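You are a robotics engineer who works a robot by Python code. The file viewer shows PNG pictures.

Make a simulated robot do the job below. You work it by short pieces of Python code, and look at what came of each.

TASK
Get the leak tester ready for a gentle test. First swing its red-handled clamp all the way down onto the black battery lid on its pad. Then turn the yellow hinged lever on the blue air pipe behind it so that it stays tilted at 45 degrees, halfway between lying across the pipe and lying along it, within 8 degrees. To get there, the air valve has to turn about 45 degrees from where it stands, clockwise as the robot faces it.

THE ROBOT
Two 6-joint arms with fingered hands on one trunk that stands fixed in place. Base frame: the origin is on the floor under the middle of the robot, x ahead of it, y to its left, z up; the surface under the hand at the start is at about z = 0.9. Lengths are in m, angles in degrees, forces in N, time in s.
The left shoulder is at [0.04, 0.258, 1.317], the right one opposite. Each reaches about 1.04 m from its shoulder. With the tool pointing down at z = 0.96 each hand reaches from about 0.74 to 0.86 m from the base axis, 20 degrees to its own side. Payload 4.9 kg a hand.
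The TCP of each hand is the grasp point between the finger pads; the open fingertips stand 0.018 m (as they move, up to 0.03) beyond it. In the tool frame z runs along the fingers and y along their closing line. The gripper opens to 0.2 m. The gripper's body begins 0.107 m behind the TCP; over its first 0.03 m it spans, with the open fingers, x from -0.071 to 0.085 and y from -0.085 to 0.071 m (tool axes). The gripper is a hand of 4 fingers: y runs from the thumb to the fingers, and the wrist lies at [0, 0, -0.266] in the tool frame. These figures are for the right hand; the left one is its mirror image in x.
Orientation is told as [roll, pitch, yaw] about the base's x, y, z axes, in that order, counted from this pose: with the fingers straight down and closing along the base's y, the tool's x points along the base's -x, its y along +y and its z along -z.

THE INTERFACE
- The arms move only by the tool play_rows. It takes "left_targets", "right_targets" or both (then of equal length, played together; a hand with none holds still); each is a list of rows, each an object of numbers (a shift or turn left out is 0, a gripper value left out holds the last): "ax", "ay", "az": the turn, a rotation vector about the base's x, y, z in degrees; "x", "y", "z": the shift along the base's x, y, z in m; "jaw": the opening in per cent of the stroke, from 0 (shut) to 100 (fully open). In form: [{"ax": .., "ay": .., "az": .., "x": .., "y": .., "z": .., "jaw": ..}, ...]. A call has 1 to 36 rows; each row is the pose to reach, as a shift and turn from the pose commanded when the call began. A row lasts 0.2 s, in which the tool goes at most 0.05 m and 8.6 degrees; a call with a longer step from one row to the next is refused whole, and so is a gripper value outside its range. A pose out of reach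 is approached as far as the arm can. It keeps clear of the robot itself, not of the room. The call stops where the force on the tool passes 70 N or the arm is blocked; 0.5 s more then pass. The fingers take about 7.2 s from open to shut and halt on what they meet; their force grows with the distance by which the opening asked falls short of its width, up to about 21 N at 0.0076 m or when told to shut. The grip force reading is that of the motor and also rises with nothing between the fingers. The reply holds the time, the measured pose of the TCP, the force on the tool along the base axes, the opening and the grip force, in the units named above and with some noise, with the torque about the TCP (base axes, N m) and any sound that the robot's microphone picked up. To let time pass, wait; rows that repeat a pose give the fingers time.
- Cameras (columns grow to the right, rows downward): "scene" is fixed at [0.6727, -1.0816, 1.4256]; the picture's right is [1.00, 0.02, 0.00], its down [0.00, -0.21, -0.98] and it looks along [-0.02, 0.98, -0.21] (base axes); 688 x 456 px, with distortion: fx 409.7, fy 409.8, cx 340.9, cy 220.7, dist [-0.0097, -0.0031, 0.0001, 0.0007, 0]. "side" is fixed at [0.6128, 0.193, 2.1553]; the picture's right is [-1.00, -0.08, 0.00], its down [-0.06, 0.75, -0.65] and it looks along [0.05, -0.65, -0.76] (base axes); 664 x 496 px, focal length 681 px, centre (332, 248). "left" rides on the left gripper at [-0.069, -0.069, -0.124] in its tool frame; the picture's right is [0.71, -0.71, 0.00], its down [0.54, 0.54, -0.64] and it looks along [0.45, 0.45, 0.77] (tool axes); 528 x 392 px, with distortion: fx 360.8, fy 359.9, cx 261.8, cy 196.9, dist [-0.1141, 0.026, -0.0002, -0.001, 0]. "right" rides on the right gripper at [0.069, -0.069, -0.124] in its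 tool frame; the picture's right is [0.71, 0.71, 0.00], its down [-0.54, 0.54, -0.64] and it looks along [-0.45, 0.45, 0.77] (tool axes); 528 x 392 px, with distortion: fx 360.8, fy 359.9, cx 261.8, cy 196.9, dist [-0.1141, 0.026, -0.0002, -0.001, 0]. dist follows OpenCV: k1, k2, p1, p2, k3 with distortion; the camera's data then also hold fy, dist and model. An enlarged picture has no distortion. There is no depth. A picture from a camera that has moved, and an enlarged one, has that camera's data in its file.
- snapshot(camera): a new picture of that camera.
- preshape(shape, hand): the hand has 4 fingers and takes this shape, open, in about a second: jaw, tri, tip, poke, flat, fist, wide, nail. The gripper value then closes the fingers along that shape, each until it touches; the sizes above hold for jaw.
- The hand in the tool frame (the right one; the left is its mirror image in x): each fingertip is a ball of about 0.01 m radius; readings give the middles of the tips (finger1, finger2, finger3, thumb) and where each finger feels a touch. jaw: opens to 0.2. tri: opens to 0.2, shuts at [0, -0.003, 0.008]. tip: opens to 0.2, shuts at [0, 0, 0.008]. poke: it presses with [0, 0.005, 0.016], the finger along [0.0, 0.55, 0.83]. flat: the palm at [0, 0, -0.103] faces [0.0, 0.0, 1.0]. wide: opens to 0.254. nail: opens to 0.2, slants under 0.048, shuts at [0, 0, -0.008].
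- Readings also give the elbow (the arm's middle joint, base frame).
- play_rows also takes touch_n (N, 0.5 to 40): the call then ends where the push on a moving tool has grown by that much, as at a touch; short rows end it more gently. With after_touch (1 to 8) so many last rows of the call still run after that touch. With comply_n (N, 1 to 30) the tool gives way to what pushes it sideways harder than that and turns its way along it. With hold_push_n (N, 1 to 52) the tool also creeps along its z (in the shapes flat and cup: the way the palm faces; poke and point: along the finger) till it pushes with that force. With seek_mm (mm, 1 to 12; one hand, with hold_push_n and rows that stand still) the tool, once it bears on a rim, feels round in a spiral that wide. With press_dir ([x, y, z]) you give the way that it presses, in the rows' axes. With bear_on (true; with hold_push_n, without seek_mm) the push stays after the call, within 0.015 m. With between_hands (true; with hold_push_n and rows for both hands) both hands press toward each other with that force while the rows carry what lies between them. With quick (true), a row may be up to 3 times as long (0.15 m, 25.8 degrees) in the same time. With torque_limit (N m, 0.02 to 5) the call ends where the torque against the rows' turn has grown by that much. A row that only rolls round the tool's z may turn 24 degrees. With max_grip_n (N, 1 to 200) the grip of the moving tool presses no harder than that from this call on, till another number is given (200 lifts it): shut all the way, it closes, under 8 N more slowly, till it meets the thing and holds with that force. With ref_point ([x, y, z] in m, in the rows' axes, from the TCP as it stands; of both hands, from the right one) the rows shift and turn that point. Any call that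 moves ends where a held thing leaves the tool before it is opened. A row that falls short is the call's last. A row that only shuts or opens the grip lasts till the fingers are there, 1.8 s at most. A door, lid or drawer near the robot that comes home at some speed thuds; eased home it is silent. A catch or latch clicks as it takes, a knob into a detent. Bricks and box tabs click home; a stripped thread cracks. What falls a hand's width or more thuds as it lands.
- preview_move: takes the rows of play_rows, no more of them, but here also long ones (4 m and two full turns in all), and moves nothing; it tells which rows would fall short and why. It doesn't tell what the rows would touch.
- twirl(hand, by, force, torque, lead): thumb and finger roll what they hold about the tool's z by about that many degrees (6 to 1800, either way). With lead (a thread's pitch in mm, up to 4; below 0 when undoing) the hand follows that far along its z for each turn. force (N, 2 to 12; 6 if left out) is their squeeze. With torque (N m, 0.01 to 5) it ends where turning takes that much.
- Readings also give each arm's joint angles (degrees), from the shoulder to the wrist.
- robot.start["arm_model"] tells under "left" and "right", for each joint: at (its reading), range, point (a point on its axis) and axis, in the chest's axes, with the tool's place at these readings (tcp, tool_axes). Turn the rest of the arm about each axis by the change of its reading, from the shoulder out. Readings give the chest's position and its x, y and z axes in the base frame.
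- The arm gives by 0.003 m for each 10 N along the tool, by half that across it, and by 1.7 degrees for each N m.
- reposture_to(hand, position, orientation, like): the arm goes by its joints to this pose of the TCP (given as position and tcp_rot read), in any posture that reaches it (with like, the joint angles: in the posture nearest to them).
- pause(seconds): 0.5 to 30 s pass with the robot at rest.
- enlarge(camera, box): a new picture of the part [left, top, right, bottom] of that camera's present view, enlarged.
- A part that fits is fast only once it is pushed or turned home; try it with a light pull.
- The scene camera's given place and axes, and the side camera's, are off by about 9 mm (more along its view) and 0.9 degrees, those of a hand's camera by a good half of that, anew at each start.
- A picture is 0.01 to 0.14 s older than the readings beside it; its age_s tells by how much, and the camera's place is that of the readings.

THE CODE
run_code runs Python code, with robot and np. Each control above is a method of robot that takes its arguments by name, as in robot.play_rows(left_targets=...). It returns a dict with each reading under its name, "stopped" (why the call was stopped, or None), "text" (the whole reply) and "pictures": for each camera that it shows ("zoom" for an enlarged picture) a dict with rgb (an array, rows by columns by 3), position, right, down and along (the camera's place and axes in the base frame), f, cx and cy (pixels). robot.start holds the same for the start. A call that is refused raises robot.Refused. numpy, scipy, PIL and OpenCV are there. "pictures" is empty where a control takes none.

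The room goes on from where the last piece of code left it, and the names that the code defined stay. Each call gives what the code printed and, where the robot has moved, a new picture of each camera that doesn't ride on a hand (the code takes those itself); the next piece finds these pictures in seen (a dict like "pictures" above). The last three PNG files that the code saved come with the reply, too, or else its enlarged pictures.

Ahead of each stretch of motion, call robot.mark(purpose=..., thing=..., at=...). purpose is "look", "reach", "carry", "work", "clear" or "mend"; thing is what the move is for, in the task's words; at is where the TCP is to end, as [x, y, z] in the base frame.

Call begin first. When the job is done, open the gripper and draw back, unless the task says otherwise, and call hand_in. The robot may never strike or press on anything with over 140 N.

Request:
begin()

```text
The code runs in /workdir/runs/start0.
t: 0.0
left_position: [0.7367, 0.2575, 1.386]
left_tcp_rot: [0.0, 0.1, 0.0]
left_force: [0.2, -0.1, -0.6]
left_ft_torque: [-0.01, 0.01, -0.02]
left_width: 0.2
left_grip_force: 0.1
left_shape: jaw
left_fingertips: [[-0.1107, -0.0007, 0.0083], [-0.0004, 0.1093, 0.008], [0.1093, -0.0003, 0.0071], [0.0003, -0.11, 0.0083]]
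left_joint angles: [113.2, 0.0, 0.0, 4.7, 105.8, 163.9, -164.2]
left_elbow: [0.3703, 0.2561, 1.4948]
right_position: [0.4977, -0.5678, 1.3846]
right_tcp_rot: [0.0, 0.0, -31.0]
right_force: [0.0, -0.9, 0.7]
right_ft_torque: [0.02, 0.02, 0.02]
right_width: 0.1996
right_grip_force: 0.1
right_shape: jaw
right_fingertips: [[0.1086, 0.0, 0.0085], [0.0, 0.1086, 0.0074], [-0.109, 0.0002, 0.0077], [-0.0001, -0.1094, 0.0082]]
right_joint angles: [-7.2, 141.5, 0.0, 76.7, -75.9, 114.2, 75.1]
right_elbow: [0.1063, -0.4908, 1.5979]
chest position: [0.0001, 0.0, 1.3166]
chest axes: [[1.0, 0.0, 0.0], [0.0, 1.0, 0.0], [0.0, 0.0, 1.0]]
at 0 s; pictures: scene, side
```

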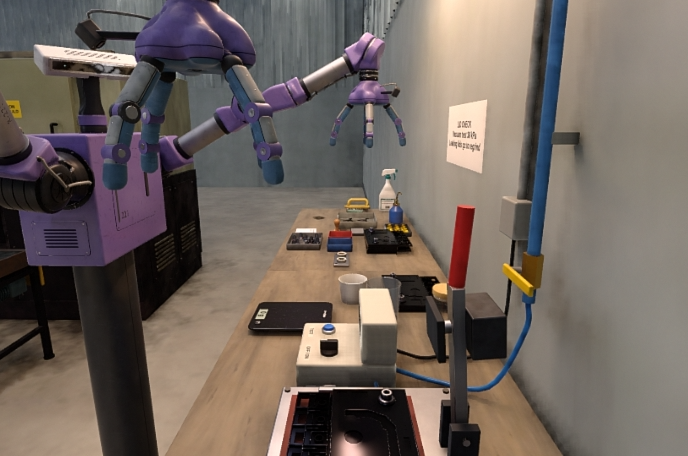

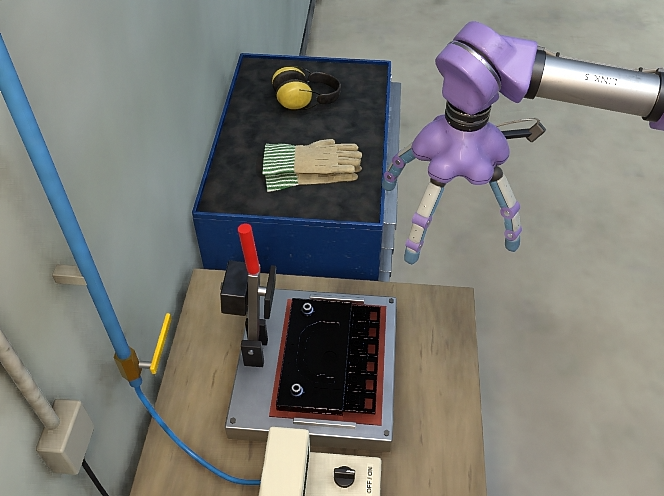

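```python
from PIL import Image
import json
print(robot.start.keys())
print(robot.start['arm_model'])
for k,v in robot.start['pictures'].items():
    print(k,{a:b for a,b in v.items() if a!='rgb'})
def save(p,n): Image.fromarray(np.asarray(p['rgb']).astype(np.uint8)).save(n)
Z={}
Z['s1']=robot.enlarge(camera='scene',box=[370,180,590,456])['pictures']['zoom']
Z['d1']=robot.enlarge(camera='side',box=[180,200,400,440])['pictures']['zoom']
Z['d2']=robot.enlarge(camera='side',box=[90,295,200,405])['pictures']['zoom']
for k in ['s1','d1','d2']:
    save(Z[k],k+'.png'); print({a:b for a,b in Z[k].items() if a!='rgb'},Z[k]['rgb'].shape)
```

```text
dict_keys(['stopped', 'text', 't', 'left_position', 'left_tcp_rot', 'left_force', 'left_ft_torque', 'left_width', 'left_grip_force', 'left_shape', 'left_fingertips', 'left_joint angles', 'left_elbow', 'right_position', 'right_tcp_rot', 'right_force', 'right_ft_torque', 'right_width', 'right_grip_force', 'right_shape', 'right_fingertips', 'right_joint angles', 'right_elbow', 'chest position', 'chest axes', 'pictures', 'arm_model'])
{'left': {'at': [113.18, 0.01, 0.0, 4.69, 105.84, 163.86, -164.19], 'range': [[-66.0, 170.0], [-23.0, 147.0], [0.0, 0.0], [2.0, 144.0], [-164.0, 164.0], [-164.0, 164.0], [-172.0, 172.0]], 'point': [[0.04, 0.1816, 0.0], [0.04, 0.2581, 0.0], [0.1429, 0.2581, 0.0441], [0.3701, 0.2581, 0.177], [0.498, 0.2582, 0.2076], [0.7371, 0.2582, 0.334], [0.737, 0.2582, 0.279]], 'axis': [[0.0, -1.0, 0.0], [-0.3936, 0.0, 0.9193], [0.0, 0.0, 0.0], [0.0001, -1.0, 0.0], [-0.884, -0.0001, -0.4675], [-0.8316, 0.2363, 0.5025], [0.0029, 0.0003, 1.0]], 'slides': [False, False, False, False, False, False, False], 'tcp': [0.7364, 0.2581, 0.0683], 'tool_axes': [[-1.0, 0.0002, 0.0029], [0.0002, 1.0, -0.0003], [-0.0029, -0.0003, -1.0]]},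 'right': {'at': [-7.2, 141.5, 0.0, 76.71, -75.89, 114.15, 75.06], 'range': [[-66.0, 170.0], [-23.0, 147.0], [0.0, 0.0], [2.0, 144.0], [-164.0, 164.0], [-164.0, 164.0], [-172.0, 172.0]], 'point': [[0.04, -0.1817, 0.0], [0.04, -0.2581, 0.0], [0.051, -0.3278, 0.0869], [0.1091, -0.4904, 0.2856], [0.2305, -0.5285, 0.3185], [0.4979, -0.5672, 0.3338], [0.4978, -0.5672, 0.2788]], 'axis': [[0.0, -1.0, 0.0], [-0.9921, 0.0, 0.1253], [0.0, 0.0, 0.0], [0.078, 0.7826, 0.6176], [0.9881, -0.1431, 0.0566], [0.6221, 0.6024, -0.5001], [0.0, 0.0001, -1.0]], 'slides': [False, False, False, False, False, False, False], 'tcp': [0.4978, -0.5672, 0.0681], 'tool_axes': [[-0.8573, 0.5148, 0.0001], [0.5148, 0.8573, 0.0001], [0.0, 0.0001, -1.0]]}}
scene {'position': array([ 0.6727, -1.0816,  1.4256]), 'right': array([0.9999, 0.0162, 0.    ]), 'down': array([ 0.0035, -0.2141, -0.9768]), 'along': array([-0.0158,  0.9767, -0.2141]), 'f': 409.7, 'cx': 340.9, 'cy': 220.7, 'fy': 409.8, 'dist': array([-0.0097, -0.0031,  0.0001,  0.0007,  0.    ]), 'model': 'radial', 'age_s': 0.018}
right {'position': array([ 0.4022, -0.5931,  1.5081]), 'right': array([-2.443e-01,  9.697e-01,  9.000e-04]), 'down': array([0.743 , 0.1867, 0.6427]), 'along': array([ 0.6231,  0.1577, -0.7661]), 'f': 360.8, 'cx': 261.8, 'cy': 196.9, 'fy': 359.9, 'dist': array([-0.1141,  0.026 , -0.0002, -0.001 ,  0.    ]), 'model': 'radial', 'age_s': 0.047}
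left {'position': array([0.806 , 0.1888, 1.5089]), 'right': array([-0.7068, -0.7074,  0.0016]), 'down': array([-0.5398,  0.5409,  0.645 ]), 'along': array([-0.4571,  0.4551, -0.7641]), 'f': 360.8, 'cx': 261.8, 'cy': 196.9, 'fy': 359.9, 'dist': array([-0.1141,  0.026 , -0.0002, -0.001 ,  0.    ]), 'model': 'radial', 'age_s': 0.021}
side {'position': array([0.6128, 0.193 , 2.1553]), 'right': array([-0.9965, -0.0835,  0.    ]), 'down': array([-0.0631,  0.7534, -0.6545]), 'along': array([ 0.0547, -0.6522, -0.7561]), 'f': 681.4, 'cx': 332.0, 'cy': 248.0, 'age_s': 0.036}
{'position': array([ 0.6727, -1.0816,  1.4256]), 'right': array([0.9999, 0.0162, 0.    ]), 'down': array([ 0.0035, -0.2141, -0.9768]), 'along': array([-0.0158,  0.9767, -0.2141]), 'f': 667.0, 'cx': 116.1, 'cy': 66.3, 'age_s': 0.018} (452, 688, 3)
{'position': array([0.6128, 0.193 , 2.1553]), 'right': array([-0.9965, -0.0835,  0.    ]), 'down': array([-0.0631,  0.7534, -0.6545]), 'along': array([ 0.0547, -0.6522, -0.7561]), 'f': 1408.2, 'cx': 418.8, 'cy': 99.2, 'age_s': 0.036} (496, 664, 3)
{'position': array([0.6128, 0.193 , 2.1553]), 'right': array([-0.9965, -0.0835,  0.    ]), 'down': array([-0.0631,  0.7534, -0.6545]), 'along': array([ 0.0547, -0.6522, -0.7561]), 'f': 3072.4, 'cx': 1175.2, 'cy': -211.9, 'age_s': 0.036} (496, 664, 3)
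at 0 s; pictures: s1.png, d1.png, d2.png
```

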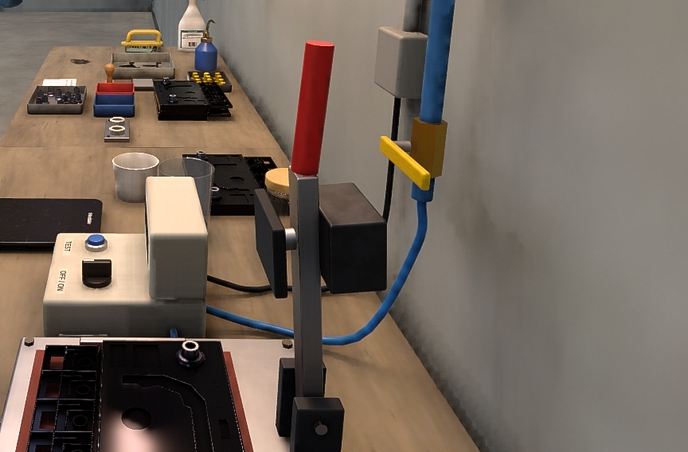

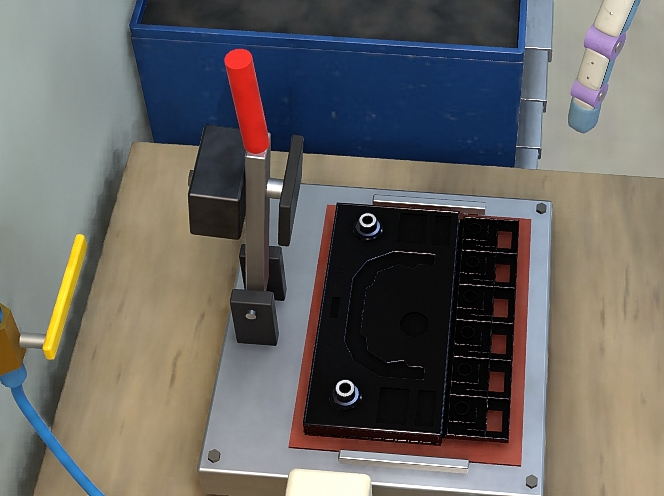

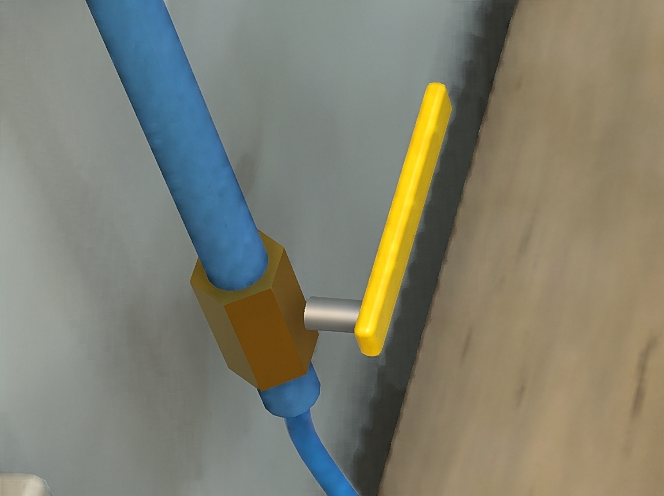

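```python
R0=robot.snapshot(camera='right')['pictures']['right']; save(R0,'r0.png')
Z['s2']=robot.enlarge(camera='scene',box=[470,235,575,315])['pictures']['zoom']
Z['s3']=robot.enlarge(camera='scene',box=[380,346,545,456])['pictures']['zoom']
for k in ['s2','s3']:
    save(Z[k],k+'.png'); print({a:b for a,b in Z[k].items() if a!='rgb'},Z[k]['rgb'].shape)
```

```text
{'position': array([ 0.6727, -1.0816,  1.4256]), 'right': array([0.9999, 0.0162, 0.    ]), 'down': array([ 0.0035, -0.2141, -0.9768]), 'along': array([-0.0158,  0.9767, -0.2141]), 'f': 2309.1, 'cx': -681.7, 'cy': -80.8, 'age_s': 0.018} (452, 688, 3)
{'position': array([ 0.6727, -1.0816,  1.4256]), 'right': array([0.9999, 0.0162, 0.    ]), 'down': array([ 0.0035, -0.2141, -0.9768]), 'along': array([-0.0158,  0.9767, -0.2141]), 'f': 1665.9, 'cx': -152.6, 'cy': -509.9, 'age_s': 0.018} (452, 688, 3)
at 0 s; pictures: r0.png, s2.png, s3.png
```

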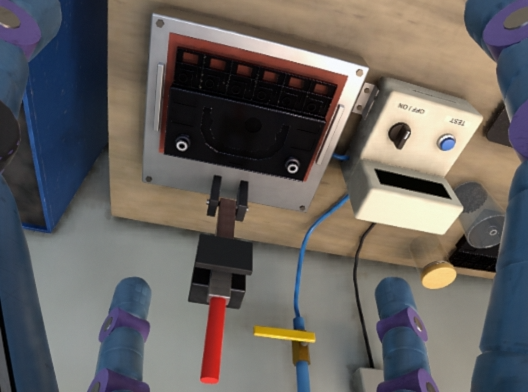

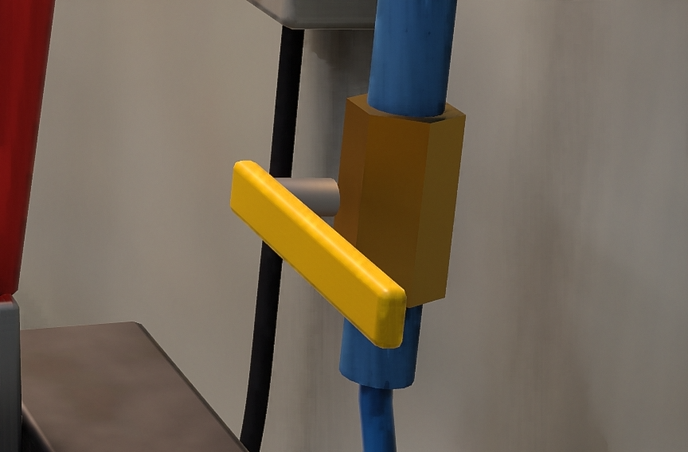

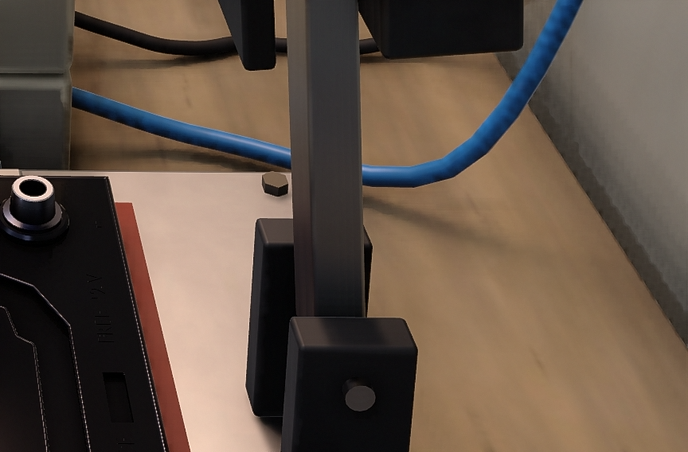

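```python
Z['r1']=robot.enlarge(camera='right',box=[140,160,320,392])['pictures']['zoom']
Z['r2']=robot.enlarge(camera='right',box=[235,305,335,380])['pictures']['zoom']
Z['r3']=robot.enlarge(camera='right',box=[120,0,400,230])['pictures']['zoom']
for k in ['r1','r2','r3']:
    save(Z[k],k+'.png'); print({a:b for a,b in Z[k].items() if a!='rgb'},Z[k]['rgb'].shape)
```

```text
{'position': array([ 0.4022, -0.5931,  1.5081]), 'right': array([-2.443e-01,  9.697e-01,  9.000e-04]), 'down': array([0.743 , 0.1867, 0.6427]), 'along': array([ 0.6231,  0.1577, -0.7661]), 'f': 584.5, 'cx': 318.1, 'cy': 60.7, 'age_s': 0.047} (393, 528, 3)
{'position': array([ 0.4022, -0.5931,  1.5081]), 'right': array([-2.443e-01,  9.697e-01,  9.000e-04]), 'down': array([0.743 , 0.1867, 0.6427]), 'along': array([ 0.6231,  0.1577, -0.7661]), 'f': 1756.8, 'cx': 145.9, 'cy': -533.4, 'age_s': 0.047} (393, 528, 3)
{'position': array([ 0.4022, -0.5931,  1.5081]), 'right': array([-2.443e-01,  9.697e-01,  9.000e-04]), 'down': array([0.743 , 0.1867, 0.6427]), 'along': array([ 0.6231,  0.1577, -0.7661]), 'f': 586.3, 'cx': 266.6, 'cy': 337.7, 'age_s': 0.047} (393, 528, 3)
at 0 s; pictures: r1.png, r2.png, r3.png
```

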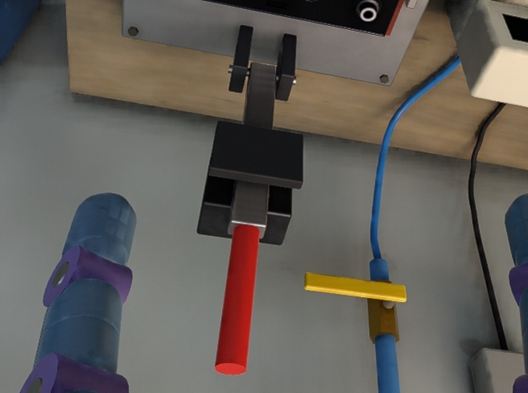

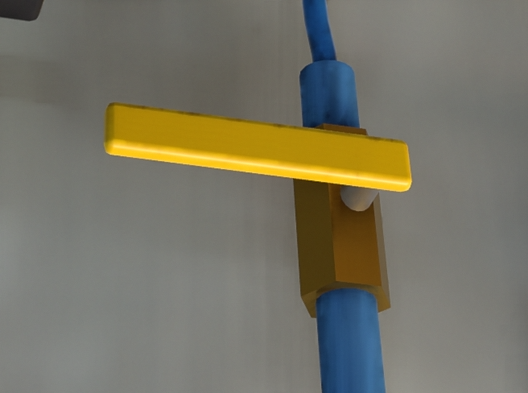

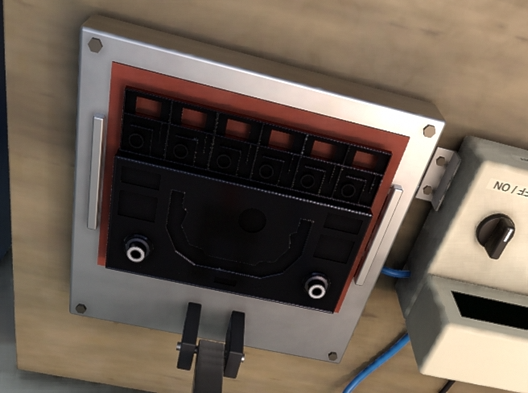

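```python
from scipy.optimize import least_squares
from scipy.spatial.transform import Rotation as Rot
np.set_printoptions(precision=4,suppress=True)
def ray(p,uv):
    d=p['along']+p['right']*(uv[0]-p['cx'])/p['f']+p['down']*(uv[1]-p['cy'])/p['f']
    return np.array(p['position']),d/np.linalg.norm(d)
def tri(obs):
    A=np.zeros((3,3));b=np.zeros(3)
    rs=[ray(Z[k],uv) for k,uv in obs]
    for o,d in rs:
        M=np.eye(3)-np.outer(d,d);A+=M;b+=M@o
    X=np.linalg.solve(A,b)
    return X,[round(float(np.linalg.norm(np.cross(X-o,d))),4) for o,d in rs]
OBS={
'htop':[('s1',(320,44)),('d1',(239,57)),('r1',(231,368))],
'hbot':[('s1',(304,172)),('d1',(256,147)),('r1',(246,228))],
'pin-':[('s3',(360,397)),('r1',(231,69))],
'pin+':[('d1',(251,316)),('r1',(294,82))],
'term+':[('s3',(33,187)),('d1',(345,387)),('r3',(317,292))],
'term-':[('d1',(367,220)),('r3',(134,253))],
'b++':[('s3',(275,180)),('d1',(214,455)),('r3',(332,356))],
'b-+':[('s1',(28,341)),('d1',(532,481)),('r3',(429,131))],
'b--':[('d1',(541,207)),('r3',(96,45))],
'ltip':[('s2',(392,292)),('d2',(436,86)),('r2',(108,151))],
'lroot':[('s2',(243,163)),('d2',(367,334)),('r2',(409,188))],
}
for n,o in OBS.items(): print(n,*tri(o))
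def camid(k): return {'s':0,'d':1,'r':2}[k[0]]
def proj(p,X,e=None):
    o=np.array(p['position']);A=np.array([p['right'],p['down'],p['along']])
    c=A@(X-o)
    if e is not None: c=Rot.from_rotvec(e[3:]).apply(c-e[:3])
    return np.array([p['cx']+p['f']*c[0]/c[2],p['cy']+p['f']*c[1]/c[2]])
def BA(OBS):
    names=list(OBS)
    x0=np.concatenate([np.zeros(18)]+[tri(OBS[n])[0] for n in names])
    def res(x):
        E=x[:18].reshape(3,6);r=[]
        for i,n in enumerate(names):
            X=x[18+3*i:21+3*i]
            for k,uv in OBS[n]:
                r+=list((proj(Z[k],X,E[camid(k)])-uv)/max(1.0,Z[k]['f']/900))
        for i,s in enumerate([1,1,.55]):
            r+=list(E[i,:3]/(np.array([.005,.005,.008])*s))+list(E[i,3:]/(np.radians(.55)*s))
        return np.array(r)
    S=least_squares(res,x0)
    print('cost',S.cost)
    return S.x[:18].reshape(3,6),{n:S.x[18+3*i:21+3*i] for i,n in enumerate(names)}
E,P=BA(OBS);print(E)
for n in P: print(n,P[n])
```

```text
htop [ 0.824  -0.5503  1.3315] [0.0052, 0.0054, 0.0047]
hbot [ 0.8195 -0.5495  1.2214] [0.0037, 0.0054, 0.0051]
pin- [ 0.8446 -0.5841  1.0011] [0.0049, 0.0049]
pin+ [ 0.8331 -0.5089  1.0183] [0.0041, 0.0041]
term+ [ 0.7406 -0.4532  0.9904] [0.0041, 0.0047, 0.0063]
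term- [ 0.7378 -0.6434  0.9978] [0.0037, 0.0037]
b++ [ 0.8573 -0.3942  0.9528] [0.0036, 0.0047, 0.005]
b-+ [ 0.5612 -0.3935  0.9508] [0.0036, 0.0033, 0.0059]
b-- [ 0.5614 -0.7004  0.9619] [0.0036, 0.0036]
ltip [ 0.9589 -0.4678  1.1891] [0.005, 0.0058, 0.0059]
lroot [ 0.9576 -0.358   1.1898] [0.0053, 0.0062, 0.0053]
cost 7.588048934659471
[[ 0.001  -0.0044  0.0107  0.0023  0.0013  0.006 ]
 [-0.0032 -0.0007 -0.0043 -0.0015  0.0018 -0.0013]
 [-0.0014 -0.0022  0.0004 -0.0013 -0.0012 -0.0014]]
htop [ 0.8248 -0.5502  1.3326]
hbot [ 0.8198 -0.5497  1.2241]
pin- [ 0.8399 -0.584   1.008 ]
pin+ [ 0.8383 -0.5114  1.0127]
term+ [ 0.7418 -0.4526  0.9936]
term- [ 0.7422 -0.6472  0.9913]
b++ [ 0.858  -0.3933  0.9568]
b-+ [ 0.5632 -0.3935  0.9541]
b-- [ 0.5636 -0.7041  0.9566]
ltip [ 0.9589 -0.467   1.1918]
lroot [ 0.9582 -0.3572  1.1919]
at 0 s; pictures: none, as the robot has not moved
```

```python
Z['s4']=robot.enlarge(camera='scene',box=[390,270,540,370])['pictures']['zoom']
Z['d3']=robot.enlarge(camera='side',box=[160,215,370,375])['pictures']['zoom']
Z['r4']=robot.enlarge(camera='right',box=[300,60,528,300])['pictures']['zoom']
for k in ['s4','d3','r4']:
    save(Z[k],k+'.png'); print({a:b for a,b in Z[k].items() if a in('f','cx','cy')},Z[k]['rgb'].shape)
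```

```text
{'f': 1844.1, 'cx': -216.1, 'cy': -221.9} (452, 688, 3)
{'f': 2112.3, 'cx': 539.7, 'cy': 102.3} (496, 664, 3)
{'f': 545.3, 'cx': 82.1, 'cy': 224.5} (393, 528, 3)
at 0 s; pictures: s4.png, d3.png, r4.png
```

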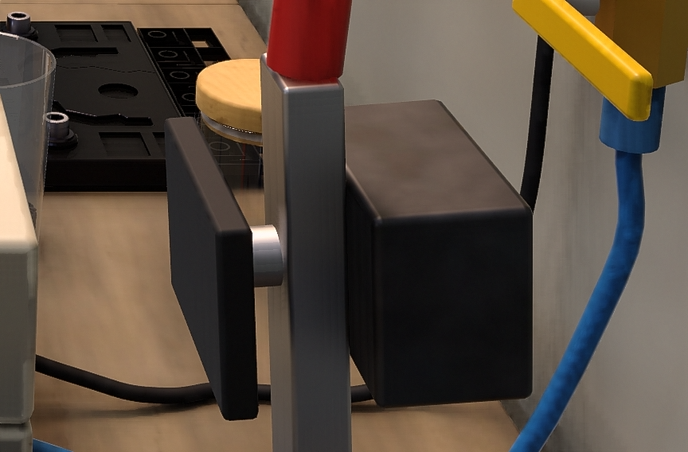

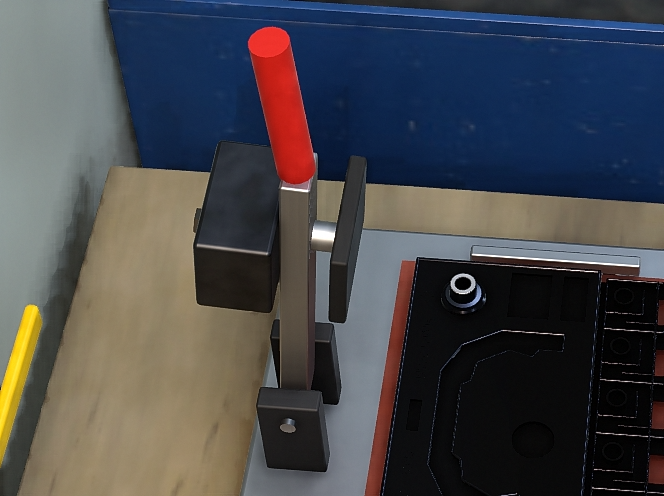

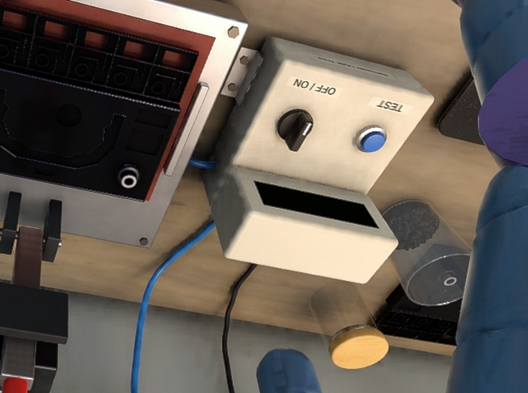

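```python
OBS.update({
'htop':[('s1',(320,44)),('d3',(269,41)),('r1',(231,368))],
'pin+':[('d3',(288,427)),('r1',(294,82))],
'w_back_top-':[('s4',(531,208)),('d3',(219,142))],
'w_back_top+':[('s4',(440,100)),('d3',(194,244))],
'pad_top_f-':[('s4',(219,233)),('d3',(366,157))],
'pad_top_f+':[('s4',(165,119)),('d3',(349,262))],
'box_top_f-':[('s1',(147,236)),('r4',(252,209))],
'box_top_b-':[('s1',(208,236)),('r4',(226,257)),('d1',(289,471))],
'box_top_b+':[('s1',(194,177)),('r4',(366,283))],
'table_corner':[('d3',(110,167)),('r1',(70,91))],
})
E,P=BA(OBS);print(E)
for n in P: print(n,P[n])
def rayE(p,uv,e):
    A=np.array([p['right'],p['down'],p['along']])
    c=np.array([(uv[0]-p['cx'])/p['f'],(uv[1]-p['cy'])/p['f'],1])
    d=A.T@Rot.from_rotvec(e[3:]).inv().apply(c)
    return np.array(p['position'])+A.T@e[:3],d/np.linalg.norm(d)
def onplane(k,uv,ax,val):
    o,d=rayE(Z[k],uv,E[camid(k)]);return o+d*(val-o[ax])/d[ax]
print('pad bottom front',onplane('s4',(224,419),1,P['pad_top_f-'][1]))
print('w bottom back',onplane('s4',(531,396),1,P['w_back_top-'][1]))
print('w top front',onplane('s4',(378,219),1,P['w_back_top-'][1]))
print('handle edges',onplane('s4',(268,50),1,-.549),onplane('s4',(346,50),1,-.549),onplane('s1',(305,46),1,-.549),onplane('s1',(335,46),1,-.549))
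Z['d0']=robot.start['pictures']['side']
print('table front',onplane('d0',(474,289),2,P['table_corner'][2]),onplane('d0',(486,495),2,P['table_corner'][2]))
print('stem',tri([('s2',(337,197)),('d2',(308,313))]))
for z in [1.18,1.182]: print('stem',onplane('d2',(308,313),2,z),onplane('d2',(356,317),2,z))
for uv in [(392,292),(392,347),(406,295),(380,295)]: print('tip',onplane('s2',uv,1,-.468))
AM=robot.start['arm_model']['right'];CH=np.array(robot.start['chest position'])
def FK(q,allp=False):
    R=np.eye(3);t=np.zeros(3);pts=[]
    for i in range(7):
        p=np.array(AM['point'][i]);a=np.array(AM['axis'][i])
        pts.append(R@p+t+CH)
        if np.linalg.norm(a)<.5: continue
        Ri=Rot.from_rotvec(a/np.linalg.norm(a)*np.radians(q[i]-AM['at'][i])).as_matrix()
        t=t+R@(p-Ri@p);R=R@Ri
    pos=R@np.array(AM['tcp'])+t+CH;T=R@np.array(AM['tool_axes']).T
    return (pos,T,pts) if allp else (pos,T)
R00=np.diag([-1.,1,-1])
def RT(rpy): return Rot.from_euler('xyz',rpy,degrees=True).as_matrix()@R00
idx=[0,1,3,4,5,6];lo=np.array(AM['range'])[idx,0];hi=np.array(AM['range'])[idx,1]
def IK(pos,T,q0):
    def f(x):
        q=np.zeros(7);q[idx]=x;p,R=FK(q)
        return np.r_[(p-pos)*10,Rot.from_matrix(R@T.T).as_rotvec()*2]
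    S=least_squares(f,np.clip(np.array(q0)[idx],lo+.01,hi-.01),bounds=(lo,hi))
    q=np.zeros(7);q[idx]=S.x;return q,np.linalg.norm(S.fun)
print(FK(AM['at']),RT([0,0,-31]))
```

```text
cost 10.400914858869523
[[ 0.002  -0.0046  0.0104  0.0041  0.0017  0.0049]
 [-0.0035 -0.0031 -0.0041  0.0005  0.0024  0.0015]
 [-0.0008 -0.0028  0.0009 -0.0012  0.0011 -0.0001]]
htop [ 0.826  -0.55    1.3315]
hbot [ 0.8207 -0.5499  1.2229]
pin- [ 0.8405 -0.5849  1.007 ]
pin+ [ 0.8392 -0.512   1.011 ]
term+ [ 0.7423 -0.4531  0.9922]
term- [ 0.7434 -0.6482  0.9891]
b++ [ 0.8587 -0.3936  0.955 ]
b-+ [ 0.5634 -0.3942  0.9528]
b-- [ 0.5643 -0.7054  0.9542]
ltip [ 0.9599 -0.4672  1.1905]
lroot [ 0.9592 -0.3573  1.1904]
w_back_top- [ 0.8759 -0.5883  1.1983]
w_back_top+ [ 0.8755 -0.5118  1.1989]
pad_top_f- [ 0.7887 -0.5905  1.1906]
pad_top_f+ [ 0.7877 -0.5123  1.1915]
box_top_f- [ 0.7001 -0.3358  1.0569]
box_top_b- [ 0.7723 -0.334   1.0566]
box_top_b+ [ 0.7712 -0.1562  1.0579]
table_corner [ 1.0343 -0.7981  0.8985]
pad bottom front [ 0.7934 -0.5905  1.1326]
w bottom back [ 0.8813 -0.5883  1.1401]
w top front [ 0.8336 -0.5883  1.1944]
handle edges [ 0.8099 -0.549   1.2294] [ 0.833  -0.549   1.2297] [ 0.8147 -0.549   1.329 ] [ 0.8382 -0.549   1.3292]
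table front [ 0.3714 -0.7961  0.8985] [ 0.373  -0.3117  0.8985]
stem (array([ 0.9836, -0.372 ,  1.1783]), [0.0046, 0.0046])
stem [ 0.9859 -0.3696  1.18  ] [ 0.9679 -0.3694  1.18  ]
stem [ 0.9851 -0.3684  1.182 ] [ 0.9672 -0.3683  1.182 ]
tip [ 0.9593 -0.468   1.1907]
tip [ 0.961  -0.468   1.1746]
tip [ 0.9632 -0.468   1.1899]
tip [ 0.9561 -0.468   1.1898]
(array([ 0.4979, -0.5672,  1.3847]), array([[-0.8573,  0.5148,  0.    ],
       [ 0.5148,  0.8573,  0.0001],
       [ 0.0001,  0.0001, -1.    ]])) [[-0.8572  0.515   0.    ]
 [ 0.515   0.8572  0.    ]
 [ 0.      0.     -1.    ]]
at 0 s; pictures: none, as the robot has not moved
```

```python
H=np.array([0.840,-0.5495,1.009])
def Ry(a): return Rot.from_euler('y',a,degrees=True).as_matrix()
def Rx(a): return Rot.from_euler('x',a,degrees=True).as_matrix()
def Rz(a): return Rot.from_euler('z',a,degrees=True).as_matrix()
def TO(th,yaw): return Ry(-th)@Rz(yaw)@R00
hd=P['htop']-P['hbot'];hd/=np.linalg.norm(hd)
G0=P['htop']-hd*0.035;G0[1]=-0.5495
V=np.array([0.9597,-0.369,1.182])
for yaw in [-45,45,-135]:
    print('yaw',yaw);q=np.array(AM['at'])
    p0=np.array(robot.start['right_position'])
    for s in np.linspace(0,1,6)[1:]:
        T=TO(38*s,-31+(yaw+31)*s);p=p0+(G0-TO(38,yaw)[:,2]*0.08-p0)*s
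        q,e=IK(p,T,q);print(' app',q.round(0),round(e,3))
    for a in np.linspace(0,85,6):
        T=TO(38+a/85*27,yaw);p=H+Ry(-a)@(G0-H)-T[:,2]*0.008
        q,e=IK(p,T,q);print(' arc',a,p,q.round(0),round(e,3),FK(q,1)[2][3])
    for a in [0,22,45]:
        T=Rx(a)@TO(78,yaw);p=V+Rx(a)@np.array([0,-0.06,0])
        q,e=IK(p,T,q);print(' valve',a,p,q.round(0),round(e,3),FK(q,1)[2][3],FK(q,1)[2][5])
```

```text
yaw -45
 app [-11. 143.   0.  74. -66. 102.  83.] 0.0
 app [-15. 145.   0.  72. -57.  89.  90.] 0.0
 app [-19. 147.   0.  70. -49.  78.  95.] 0.0
 app [-23. 147.   0.  68. -40.  65. 100.] 0.051
 app [-27. 147.   0.  68. -29.  51. 102.] 0.132
 arc 0.0 [ 0.8194 -0.5495  1.3028] [-35. 147.   0.  65. -18.  43.  97.] 0.252 [ 0.2465 -0.4613  1.5541]
 arc 17.0 [ 0.7354 -0.5495  1.2852] [-20. 138.   0.  85. -45.  35. 120.] 0.0 [ 0.1662 -0.5062  1.5673]
 arc 34.0 [ 0.6602 -0.5495  1.2438] [   3.  105.    0.  105. -104.   50.  144.] 0.0 [ 0.0672 -0.6187  1.4143]
 arc 51.0 [ 0.6002 -0.5495  1.1824] [   9.   90.    0.  111. -128.   70.  144.] 0.535 [ 0.0725 -0.6312  1.3216]
 arc 68.0 [ 0.5607 -0.5495  1.1062] [  -6.   90.    0.  121. -155.   68.  170.] 0.919 [ 0.0727 -0.6312  1.3132]
 arc 85.0 [ 0.545  -0.5495  1.0218] [ -16.   81.    0.  118. -164.   57.  172.] 1.013 [ 0.0561 -0.6267  1.2517]
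 valve 0 [ 0.9597 -0.429   1.182 ] [  48.   18.    0.   65. -164.   43.  111.] 0.019 [ 0.3277 -0.371   1.1049] [ 0.6998 -0.4316  1.2363]
 valve 22 [ 0.9597 -0.4246  1.1595] [  47.   19.    0.   62. -153.   40.  124.] 0.0 [ 0.3222 -0.3771  1.1008] [ 0.6998 -0.4453  1.2108]
 valve 45 [ 0.9597 -0.4114  1.1396] [  46.   19.    0.   60. -139.   36.  136.] 0.0 [ 0.3166 -0.3775  1.0939] [ 0.6998 -0.4505  1.1788]
yaw 45
 app [-11. 143.   0.  74. -66. 102.  65.] 0.0
 app [-15. 145.   0.  72. -57.  89.  54.] 0.0
 app [-19. 147.   0.  70. -49.  78.  41.] 0.0
 app [-23. 147.   0.  68. -40.  65.  28.] 0.05
 app [-27. 147.   0.  68. -29.  51.  12.] 0.132
 arc 0.0 [ 0.8194 -0.5495  1.3028] [-35. 147.   0.  65. -18.  43.   7.] 0.252 [ 0.2465 -0.4613  1.5541]
 arc 17.0 [ 0.7354 -0.5495  1.2852] [-20. 138.   0.  85. -45.  35.  30.] 0.0 [ 0.1661 -0.5062  1.5673]
 arc 34.0 [ 0.6602 -0.5495  1.2438] [   3.  105.    0.  105. -104.   50.   54.] 0.0 [ 0.0672 -0.6187  1.4141]
 arc 51.0 [ 0.6002 -0.5495  1.1824] [   9.   90.    0.  111. -128.   70.   54.] 0.535 [ 0.0725 -0.6312  1.3216]
 arc 68.0 [ 0.5607 -0.5495  1.1062] [  -6.   90.    0.  121. -155.   68.   80.] 0.919 [ 0.0727 -0.6312  1.3132]
 arc 85.0 [ 0.545  -0.5495  1.0218] [ -21.   89.    0.  117. -164.   49.   96.] 0.989 [ 0.0684 -0.6312  1.2988]
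 valve 0 [ 0.9597 -0.429   1.182 ] [  48.   18.    0.   65. -164.   43.   21.] 0.019 [ 0.3277 -0.3711  1.1049] [ 0.6998 -0.4317  1.2362]
 valve 22 [ 0.9597 -0.4246  1.1595] [  47.   19.    0.   62. -153.   40.   34.] 0.0 [ 0.3222 -0.3771  1.1008] [ 0.6998 -0.4453  1.2108]
 valve 45 [ 0.9597 -0.4114  1.1396] [  46.   19.    0.   60. -139.   36.   46.] 0.0 [ 0.3166 -0.3775  1.0939] [ 0.6998 -0.4505  1.1787]
yaw -135
 app [-11. 143.   0.  74. -66. 102. 101.] 0.0
 app [-15. 145.   0.  72. -57.  89. 126.] 0.0
 app [-19. 147.   0.  70. -49.  78. 149.] 0.0
 app [-23. 147.   0.  68. -40.  65. 172.] 0.051
 app [-34. 147.   0.  54. -20.  65. 172.] 0.383
 arc 0.0 [ 0.8194 -0.5495  1.3028] [-40. 147.   0.  56. -11.  53. 172.] 0.366 [ 0.267  -0.4613  1.5346]
 arc 17.0 [ 0.7354 -0.5495  1.2852] [-27. 137.   0.  73. -19.  47. 172.] 0.498 [ 0.1934 -0.512   1.5454]
 arc 34.0 [ 0.6602 -0.5495  1.2438] [-16. 121.   0.  83. -35.  46. 172.] 0.759 [ 0.1238 -0.5786  1.4914]
 arc 51.0 [ 0.6002 -0.5495  1.1824] [ -8. 104.   0.  87. -54.  52. 172.] 1.047 [ 0.0854 -0.6204  1.4002]
 arc 68.0 [ 0.5607 -0.5495  1.1062] [-12.  95.   0.  88. -58.  48. 172.] 1.275 [ 0.0786 -0.6299  1.3409]
 arc 85.0 [ 0.545  -0.5495  1.0218] [-39.  89.   0. 121. -12. -58. 172.] 0.823 [ 0.0607 -0.6312  1.2899]
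 valve 0 [ 0.9597 -0.429   1.182 ] [-54. 147.   0.  74. 103.  43.  67.] 1.032 [ 0.3127 -0.4613  1.4737] [ 0.6269 -0.5372  1.2394]
 valve 22 [ 0.9597 -0.4246  1.1595] [-57. 147.   0.  72.  98.  46.  91.] 1.017 [ 0.3203 -0.4613  1.4597] [ 0.6283 -0.5441  1.2195]
 valve 45 [ 0.9597 -0.4114  1.1396] [-59. 147.   0.  72.  96.  51. 112.] 1.065 [ 0.326  -0.4613  1.448 ] [ 0.6259 -0.5463  1.1987]
at 0 s; pictures: none, as the robot has not moved
```

```python
G0=P['htop']-hd*0.042;G0[1]=-0.5495
h0=np.degrees(np.arctan2(hd[0],hd[2]));print(G0,h0)
def clampT(a,al,be,yaw): return Ry(-a+h0)@Rz(be)@Ry(-al)@Rz(yaw)@R00
for be,a0,a1 in [(15,40,-57),(25,38,-55),(25,42,-52),(35,40,-50),(35,40,-46),(45,40,-42)]:
    print('be',be,a0,a1);q=np.array([-27,145,0,60,-30,50,90.])
    for a in np.linspace(0,85,8):
        T=clampT(a,a0+(a1-a0)*a/85,be,-45);p=H+Ry(-a)@(G0-H)-T[:,2]*0.008
        q,e=IK(p,T,q);print('  ',round(a),p,T[:,2].round(2),q.round(0),round(e,3),FK(q,1)[2][5])
```

```text
[ 0.824  -0.5495  1.2895] 2.8283553871069524
be 15 40 -57
   0 [ 0.8193 -0.5508  1.2959] [ 0.58  0.17 -0.8 ] [-42. 147.   0.  53. -10.  59.  72.] 0.164 [ 0.6439 -0.6056  1.4943]
   12 [ 0.7608 -0.5504  1.2864] [ 0.57  0.11 -0.82] [-32. 145.   0.  66. -25.  55.  82.] 0.0 [ 0.6107 -0.5807  1.5035]
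   24 [ 0.7056 -0.5499  1.2648] [ 0.55  0.06 -0.83] [-21. 139.   0.  82. -43.  49.  96.] 0.0 [ 0.5599 -0.5645  1.4865]
   36 [ 0.6563 -0.5494  1.232 ] [ 0.53 -0.01 -0.85] [-13. 130.   0.  94. -67.  50. 112.] 0.0 [ 0.5152 -0.5475  1.4571]
   49 [ 0.615  -0.5489  1.1894] [ 0.51 -0.07 -0.86] [ -6. 118.   0. 104. -93.  57. 125.] 0.0 [ 0.4792 -0.5305  1.4171]
   61 [ 0.5836 -0.5485  1.1391] [ 0.49 -0.13 -0.86] [   2.   99.    0.  111. -122.   76.  128.] 0.0 [ 0.4541 -0.5147  1.3687]
   73 [ 0.5635 -0.5481  1.0833] [ 0.46 -0.18 -0.87] [  -0.   90.    0.  114. -136.   84.  130.] 0.053 [ 0.449  -0.4975  1.3164]
   85 [ 0.5557 -0.5478  1.0245] [ 0.43 -0.22 -0.88] [  -8.   90.    0.  115. -140.   78.  140.] 0.001 [ 0.4419 -0.4899  1.2575]
be 25 38 -55
   0 [ 0.8198 -0.5516  1.296 ] [ 0.52  0.26 -0.81] [-48. 147.   0.  43.  -7.  71.  57.] 0.208 [ 0.6543 -0.6309  1.4961]
   12 [ 0.7612 -0.5509  1.2865] [ 0.52  0.18 -0.84] [-36. 146.   0.  60. -22.  64.  66.] 0.0 [ 0.6228 -0.5978  1.5085]
   24 [ 0.7058 -0.5502  1.2649] [ 0.53  0.08 -0.85] [-23. 139.   0.  79. -40.  53.  81.] 0.0 [ 0.5662 -0.5724  1.4898]
   36 [ 0.6563 -0.5494  1.232 ] [ 0.53 -0.01 -0.85] [-13. 130.   0.  94. -67.  50. 102.] 0.0 [ 0.5159 -0.5457  1.4575]
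   49 [ 0.6149 -0.5486  1.1893] [ 0.53 -0.11 -0.84] [ -5. 118.   0. 106. -98.  58. 120.] 0.0 [ 0.4751 -0.5192  1.4134]
   61 [ 0.5834 -0.5479  1.1389] [ 0.52 -0.2  -0.83] [   3.   95.    0.  115. -132.   80.  122.] 0.0 [ 0.4465 -0.4943  1.3602]
   73 [ 0.5633 -0.5473  1.0829] [ 0.5  -0.28 -0.82] [  -2.   90.    0.  119. -147.   85.  130.] 0.042 [ 0.4374 -0.469   1.3024]
   85 [ 0.5554 -0.5467  1.024 ] [ 0.47 -0.35 -0.81] [  -4.   77.    0.  120. -164.   93.  129.] 0.015 [ 0.4296 -0.4564  1.2403]
be 25 42 -52
   0 [ 0.8194 -0.5518  1.2957] [ 0.57  0.28 -0.77] [-48. 147.   0.  43.  -5.  70.  56.] 0.098 [ 0.6555 -0.6315  1.4929]
   12 [ 0.7608 -0.5511  1.2862] [ 0.57  0.2  -0.8 ] [-34. 143.   0.  63. -19.  59.  65.] 0.0 [ 0.6094 -0.6048  1.4979]
   24 [ 0.7054 -0.5504  1.2646] [ 0.57  0.11 -0.81] [-21. 136.   0.  81. -40.  49.  82.] 0.0 [ 0.5531 -0.5797  1.4803]
   36 [ 0.6559 -0.5496  1.2317] [ 0.58  0.01 -0.82] [-10. 126.   0.  96. -71.  48. 104.] 0.0 [ 0.503  -0.5529  1.449 ]
   49 [ 0.6145 -0.5488  1.1891] [ 0.57 -0.09 -0.82] [  -0.  109.    0.  108. -107.   62.  119.] 0.0 [ 0.4623 -0.5259  1.4057]
   61 [ 0.583  -0.5481  1.1387] [ 0.56 -0.18 -0.81] [   6.   90.    0.  115. -137.   84.  120.] 0.087 [ 0.4459 -0.4944  1.3576]
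   73 [ 0.5629 -0.5474  1.0827] [ 0.54 -0.26 -0.8 ] [  -3.   90.    0.  119. -147.   84.  132.] 0.126 [ 0.4362 -0.4666  1.2984]
   85 [ 0.5551 -0.5468  1.0238] [ 0.51 -0.33 -0.79] [ -12.   90.    0.  121. -156.   79.  145.] 0.028 [ 0.4226 -0.4555  1.2342]
be 35 40 -50
   0 [ 0.8201 -0.5524  1.2958] [ 0.49  0.37 -0.79] [-55. 147.   0.  31.  -4.  84.  42.] 0.189 [ 0.6639 -0.6557  1.4915]
   12 [ 0.7612 -0.5516  1.2864] [ 0.51  0.26 -0.82] [-38. 145.   0.  55. -17.  69.  50.] 0.0 [ 0.625  -0.6211  1.5037]
   24 [ 0.7057 -0.5506  1.2647] [ 0.54  0.14 -0.83] [-23. 137.   0.  78. -36.  53.  67.] 0.0 [ 0.5616 -0.5882  1.4848]
   36 [ 0.656  -0.5496  1.2317] [ 0.57  0.01 -0.82] [-11. 126.   0.  96. -70.  48.  93.] 0.0 [ 0.5045 -0.5533  1.45  ]
   49 [ 0.6144 -0.5486  1.189 ] [ 0.59 -0.11 -0.8 ] [   1.  107.    0.  109. -112.   63.  112.] 0.0 [ 0.458  -0.5183  1.4016]
   61 [ 0.5828 -0.5476  1.1384] [ 0.59 -0.24 -0.77] [   4.   90.    0.  118. -143.   84.  115.] 0.106 [ 0.4397 -0.4765  1.3478]
   73 [ 0.5626 -0.5467  1.0823] [ 0.58 -0.35 -0.74] [  -5.   90.    0.  123. -158.   85.  130.] 0.115 [ 0.4234 -0.4433  1.2801]
   85 [ 0.5547 -0.546   1.0231] [ 0.55 -0.44 -0.71] [ -23.  105.    0.  124. -163.   73.  162.] 0.0 [ 0.4083 -0.4291  1.2115]
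be 35 40 -46
   0 [ 0.8201 -0.5524  1.2958] [ 0.49  0.37 -0.79] [-55. 147.   0.  31.  -4.  84.  42.] 0.189 [ 0.6639 -0.6557  1.4915]
   12 [ 0.7612 -0.5516  1.2864] [ 0.52  0.27 -0.81] [-38. 144.   0.  56. -17.  69.  50.] 0.0 [ 0.6233 -0.6225  1.5021]
   24 [ 0.7056 -0.5507  1.2646] [ 0.56  0.15 -0.82] [-22. 136.   0.  79. -36.  52.  67.] 0.0 [ 0.5581 -0.5912  1.4819]
   36 [ 0.6558 -0.5498  1.2316] [ 0.59  0.03 -0.81] [ -9. 124.   0.  96. -72.  48.  94.] 0.0 [ 0.4991 -0.558   1.446 ]
   49 [ 0.6141 -0.5488  1.1888] [ 0.62 -0.09 -0.78] [   8.   94.    0.  110. -124.   74.  105.] 0.0 [ 0.4504 -0.5245  1.3967]
   61 [ 0.5825 -0.5478  1.1382] [ 0.63 -0.21 -0.75] [   4.   90.    0.  117. -143.   83.  116.] 0.186 [ 0.4402 -0.4774  1.3459]
   73 [ 0.5622 -0.547   1.0821] [ 0.63 -0.32 -0.71] [  -6.   90.    0.  123. -159.   83.  132.] 0.207 [ 0.4218 -0.4413  1.2748]
   85 [ 0.5543 -0.5462  1.0229] [ 0.61 -0.41 -0.68] [ -22.  103.    0.  124. -164.   72.  161.] 0.104 [ 0.4074 -0.4309  1.2087]
be 45 40 -42
   0 [ 0.8206 -0.5531  1.2958] [ 0.42  0.45 -0.79] [-63. 147.   0.  19.  -3.  97.  30.] 0.278 [ 0.6683 -0.6724  1.4866]
   12 [ 0.7615 -0.5522  1.2864] [ 0.47  0.34 -0.81] [-44. 145.   0.  47. -15.  79.  34.] 0.0 [ 0.6359 -0.6412  1.5029]
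   24 [ 0.7057 -0.5511  1.2646] [ 0.54  0.2  -0.82] [-24. 136.   0.  76. -32.  56.  52.] 0.0 [ 0.5627 -0.6047  1.4821]
   36 [ 0.6557 -0.55    1.2316] [ 0.6   0.06 -0.8 ] [ -9. 122.   0.  96. -71.  48.  82.] 0.0 [ 0.496  -0.5658  1.4433]
   49 [ 0.6138 -0.5488  1.1886] [ 0.65 -0.08 -0.75] [  11.   90.    0.  110. -128.   77.   94.] 0.068 [ 0.4499 -0.5227  1.3936]
   61 [ 0.582  -0.5477  1.1378] [ 0.68 -0.23 -0.69] [   3.   90.    0.  119. -148.   81.  111.] 0.269 [ 0.435  -0.4641  1.3343]
   73 [ 0.5617 -0.5466  1.0814] [ 0.69 -0.36 -0.63] [ -12.   96.    0.  125. -164.   79.  137.] 0.265 [ 0.4126 -0.4275  1.2571]
   85 [ 0.5538 -0.5457  1.022 ] [ 0.67 -0.47 -0.57] [ -30.  118.    0.  124. -164.   69.  172.] 0.297 [ 0.4122 -0.4133  1.2016]
at 0 s; pictures: none, as the robot has not moved
```

```python
rng=np.random.default_rng(0)
def allIK(p,T,n=30):
    out=[]
    for i in range(n):
        q0=np.zeros(7);q0[idx]=rng.uniform(lo,hi)
        q,e=IK(p,T,q0)
        if e<2e-3 and not any(np.abs(q-o).max()<2 for o in out): out.append(q)
    return out
for a,th in [(0,32),(0,50),(40,25),(65,20),(85,22)]:
    T=TO(th,-45);p=H+Ry(-a)@(G0-H)-T[:,2]*0.008
    print(a,th)
    for q in allIK(p,T,20): print('   ',q.round(0),FK(q,1)[2][3])
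for a in [0,45]:
    T=Rx(a)@TO(80,-45);p=V+Rx(a)@np.array([0,-0.06,0]);print('valve',a)
    for q in allIK(p,T,20): print('   ',q.round(0),FK(q,1)[2][3])
```

```text
0 32
    [ 81.  26.   0.  48. 154. 123.  75.] [ 0.3764 -0.4217  1.2948]
    [  81.   26.    0.   48.   60. -123.  -20.] [ 0.3763 -0.4218  1.2947]
0 50
    [  62.   34.    0.   72.   66. -105.  -21.] [ 0.329  -0.4655  1.1991]
    [-33. 146.   0.  72. -17.  28. 104.] [ 0.2356 -0.4654  1.5597]
40 25
    [-16. 134.   0.  90. -62.  56. 120.] [ 0.1441 -0.5282  1.5544]
    [  49.   46.    0.   90.  111. -153.   19.] [ 0.2564 -0.5283  1.1734]
    [ 49.  46.   0.  90. 162. 153.  71.] [ 0.2565 -0.5282  1.1734]
    [-16. 134.   0.  91. 148. -56. -29.] [ 0.144  -0.5283  1.5543]
65 20
    [  24.   66.    0.  102.  109. -123.    9.] [ 0.133  -0.5978  1.1889]
    [  24.   66.    0.  102. -156.  123.  104.] [ 0.1332 -0.5976  1.1887]
    [-10. 115.   0. 102. -90.  65. 131.] [ 0.1001 -0.5976  1.463 ]
85 22
valve 0
    [ 47.  17.   0.  65.  37. -40. -48.] [ 0.3245 -0.3698  1.1   ]
    [  47.   17.    0.   65. -164.   40.  112.] [ 0.3246 -0.3698  1.1001]
valve 45
    [ 45.  18.   0.  61.  57. -33. -25.] [ 0.3138 -0.3744  1.0889]
    [  45.   18.    0.   61. -140.   33.  138.] [ 0.3139 -0.3744  1.0889]
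at 0 s; pictures: none, as the robot has not moved
```

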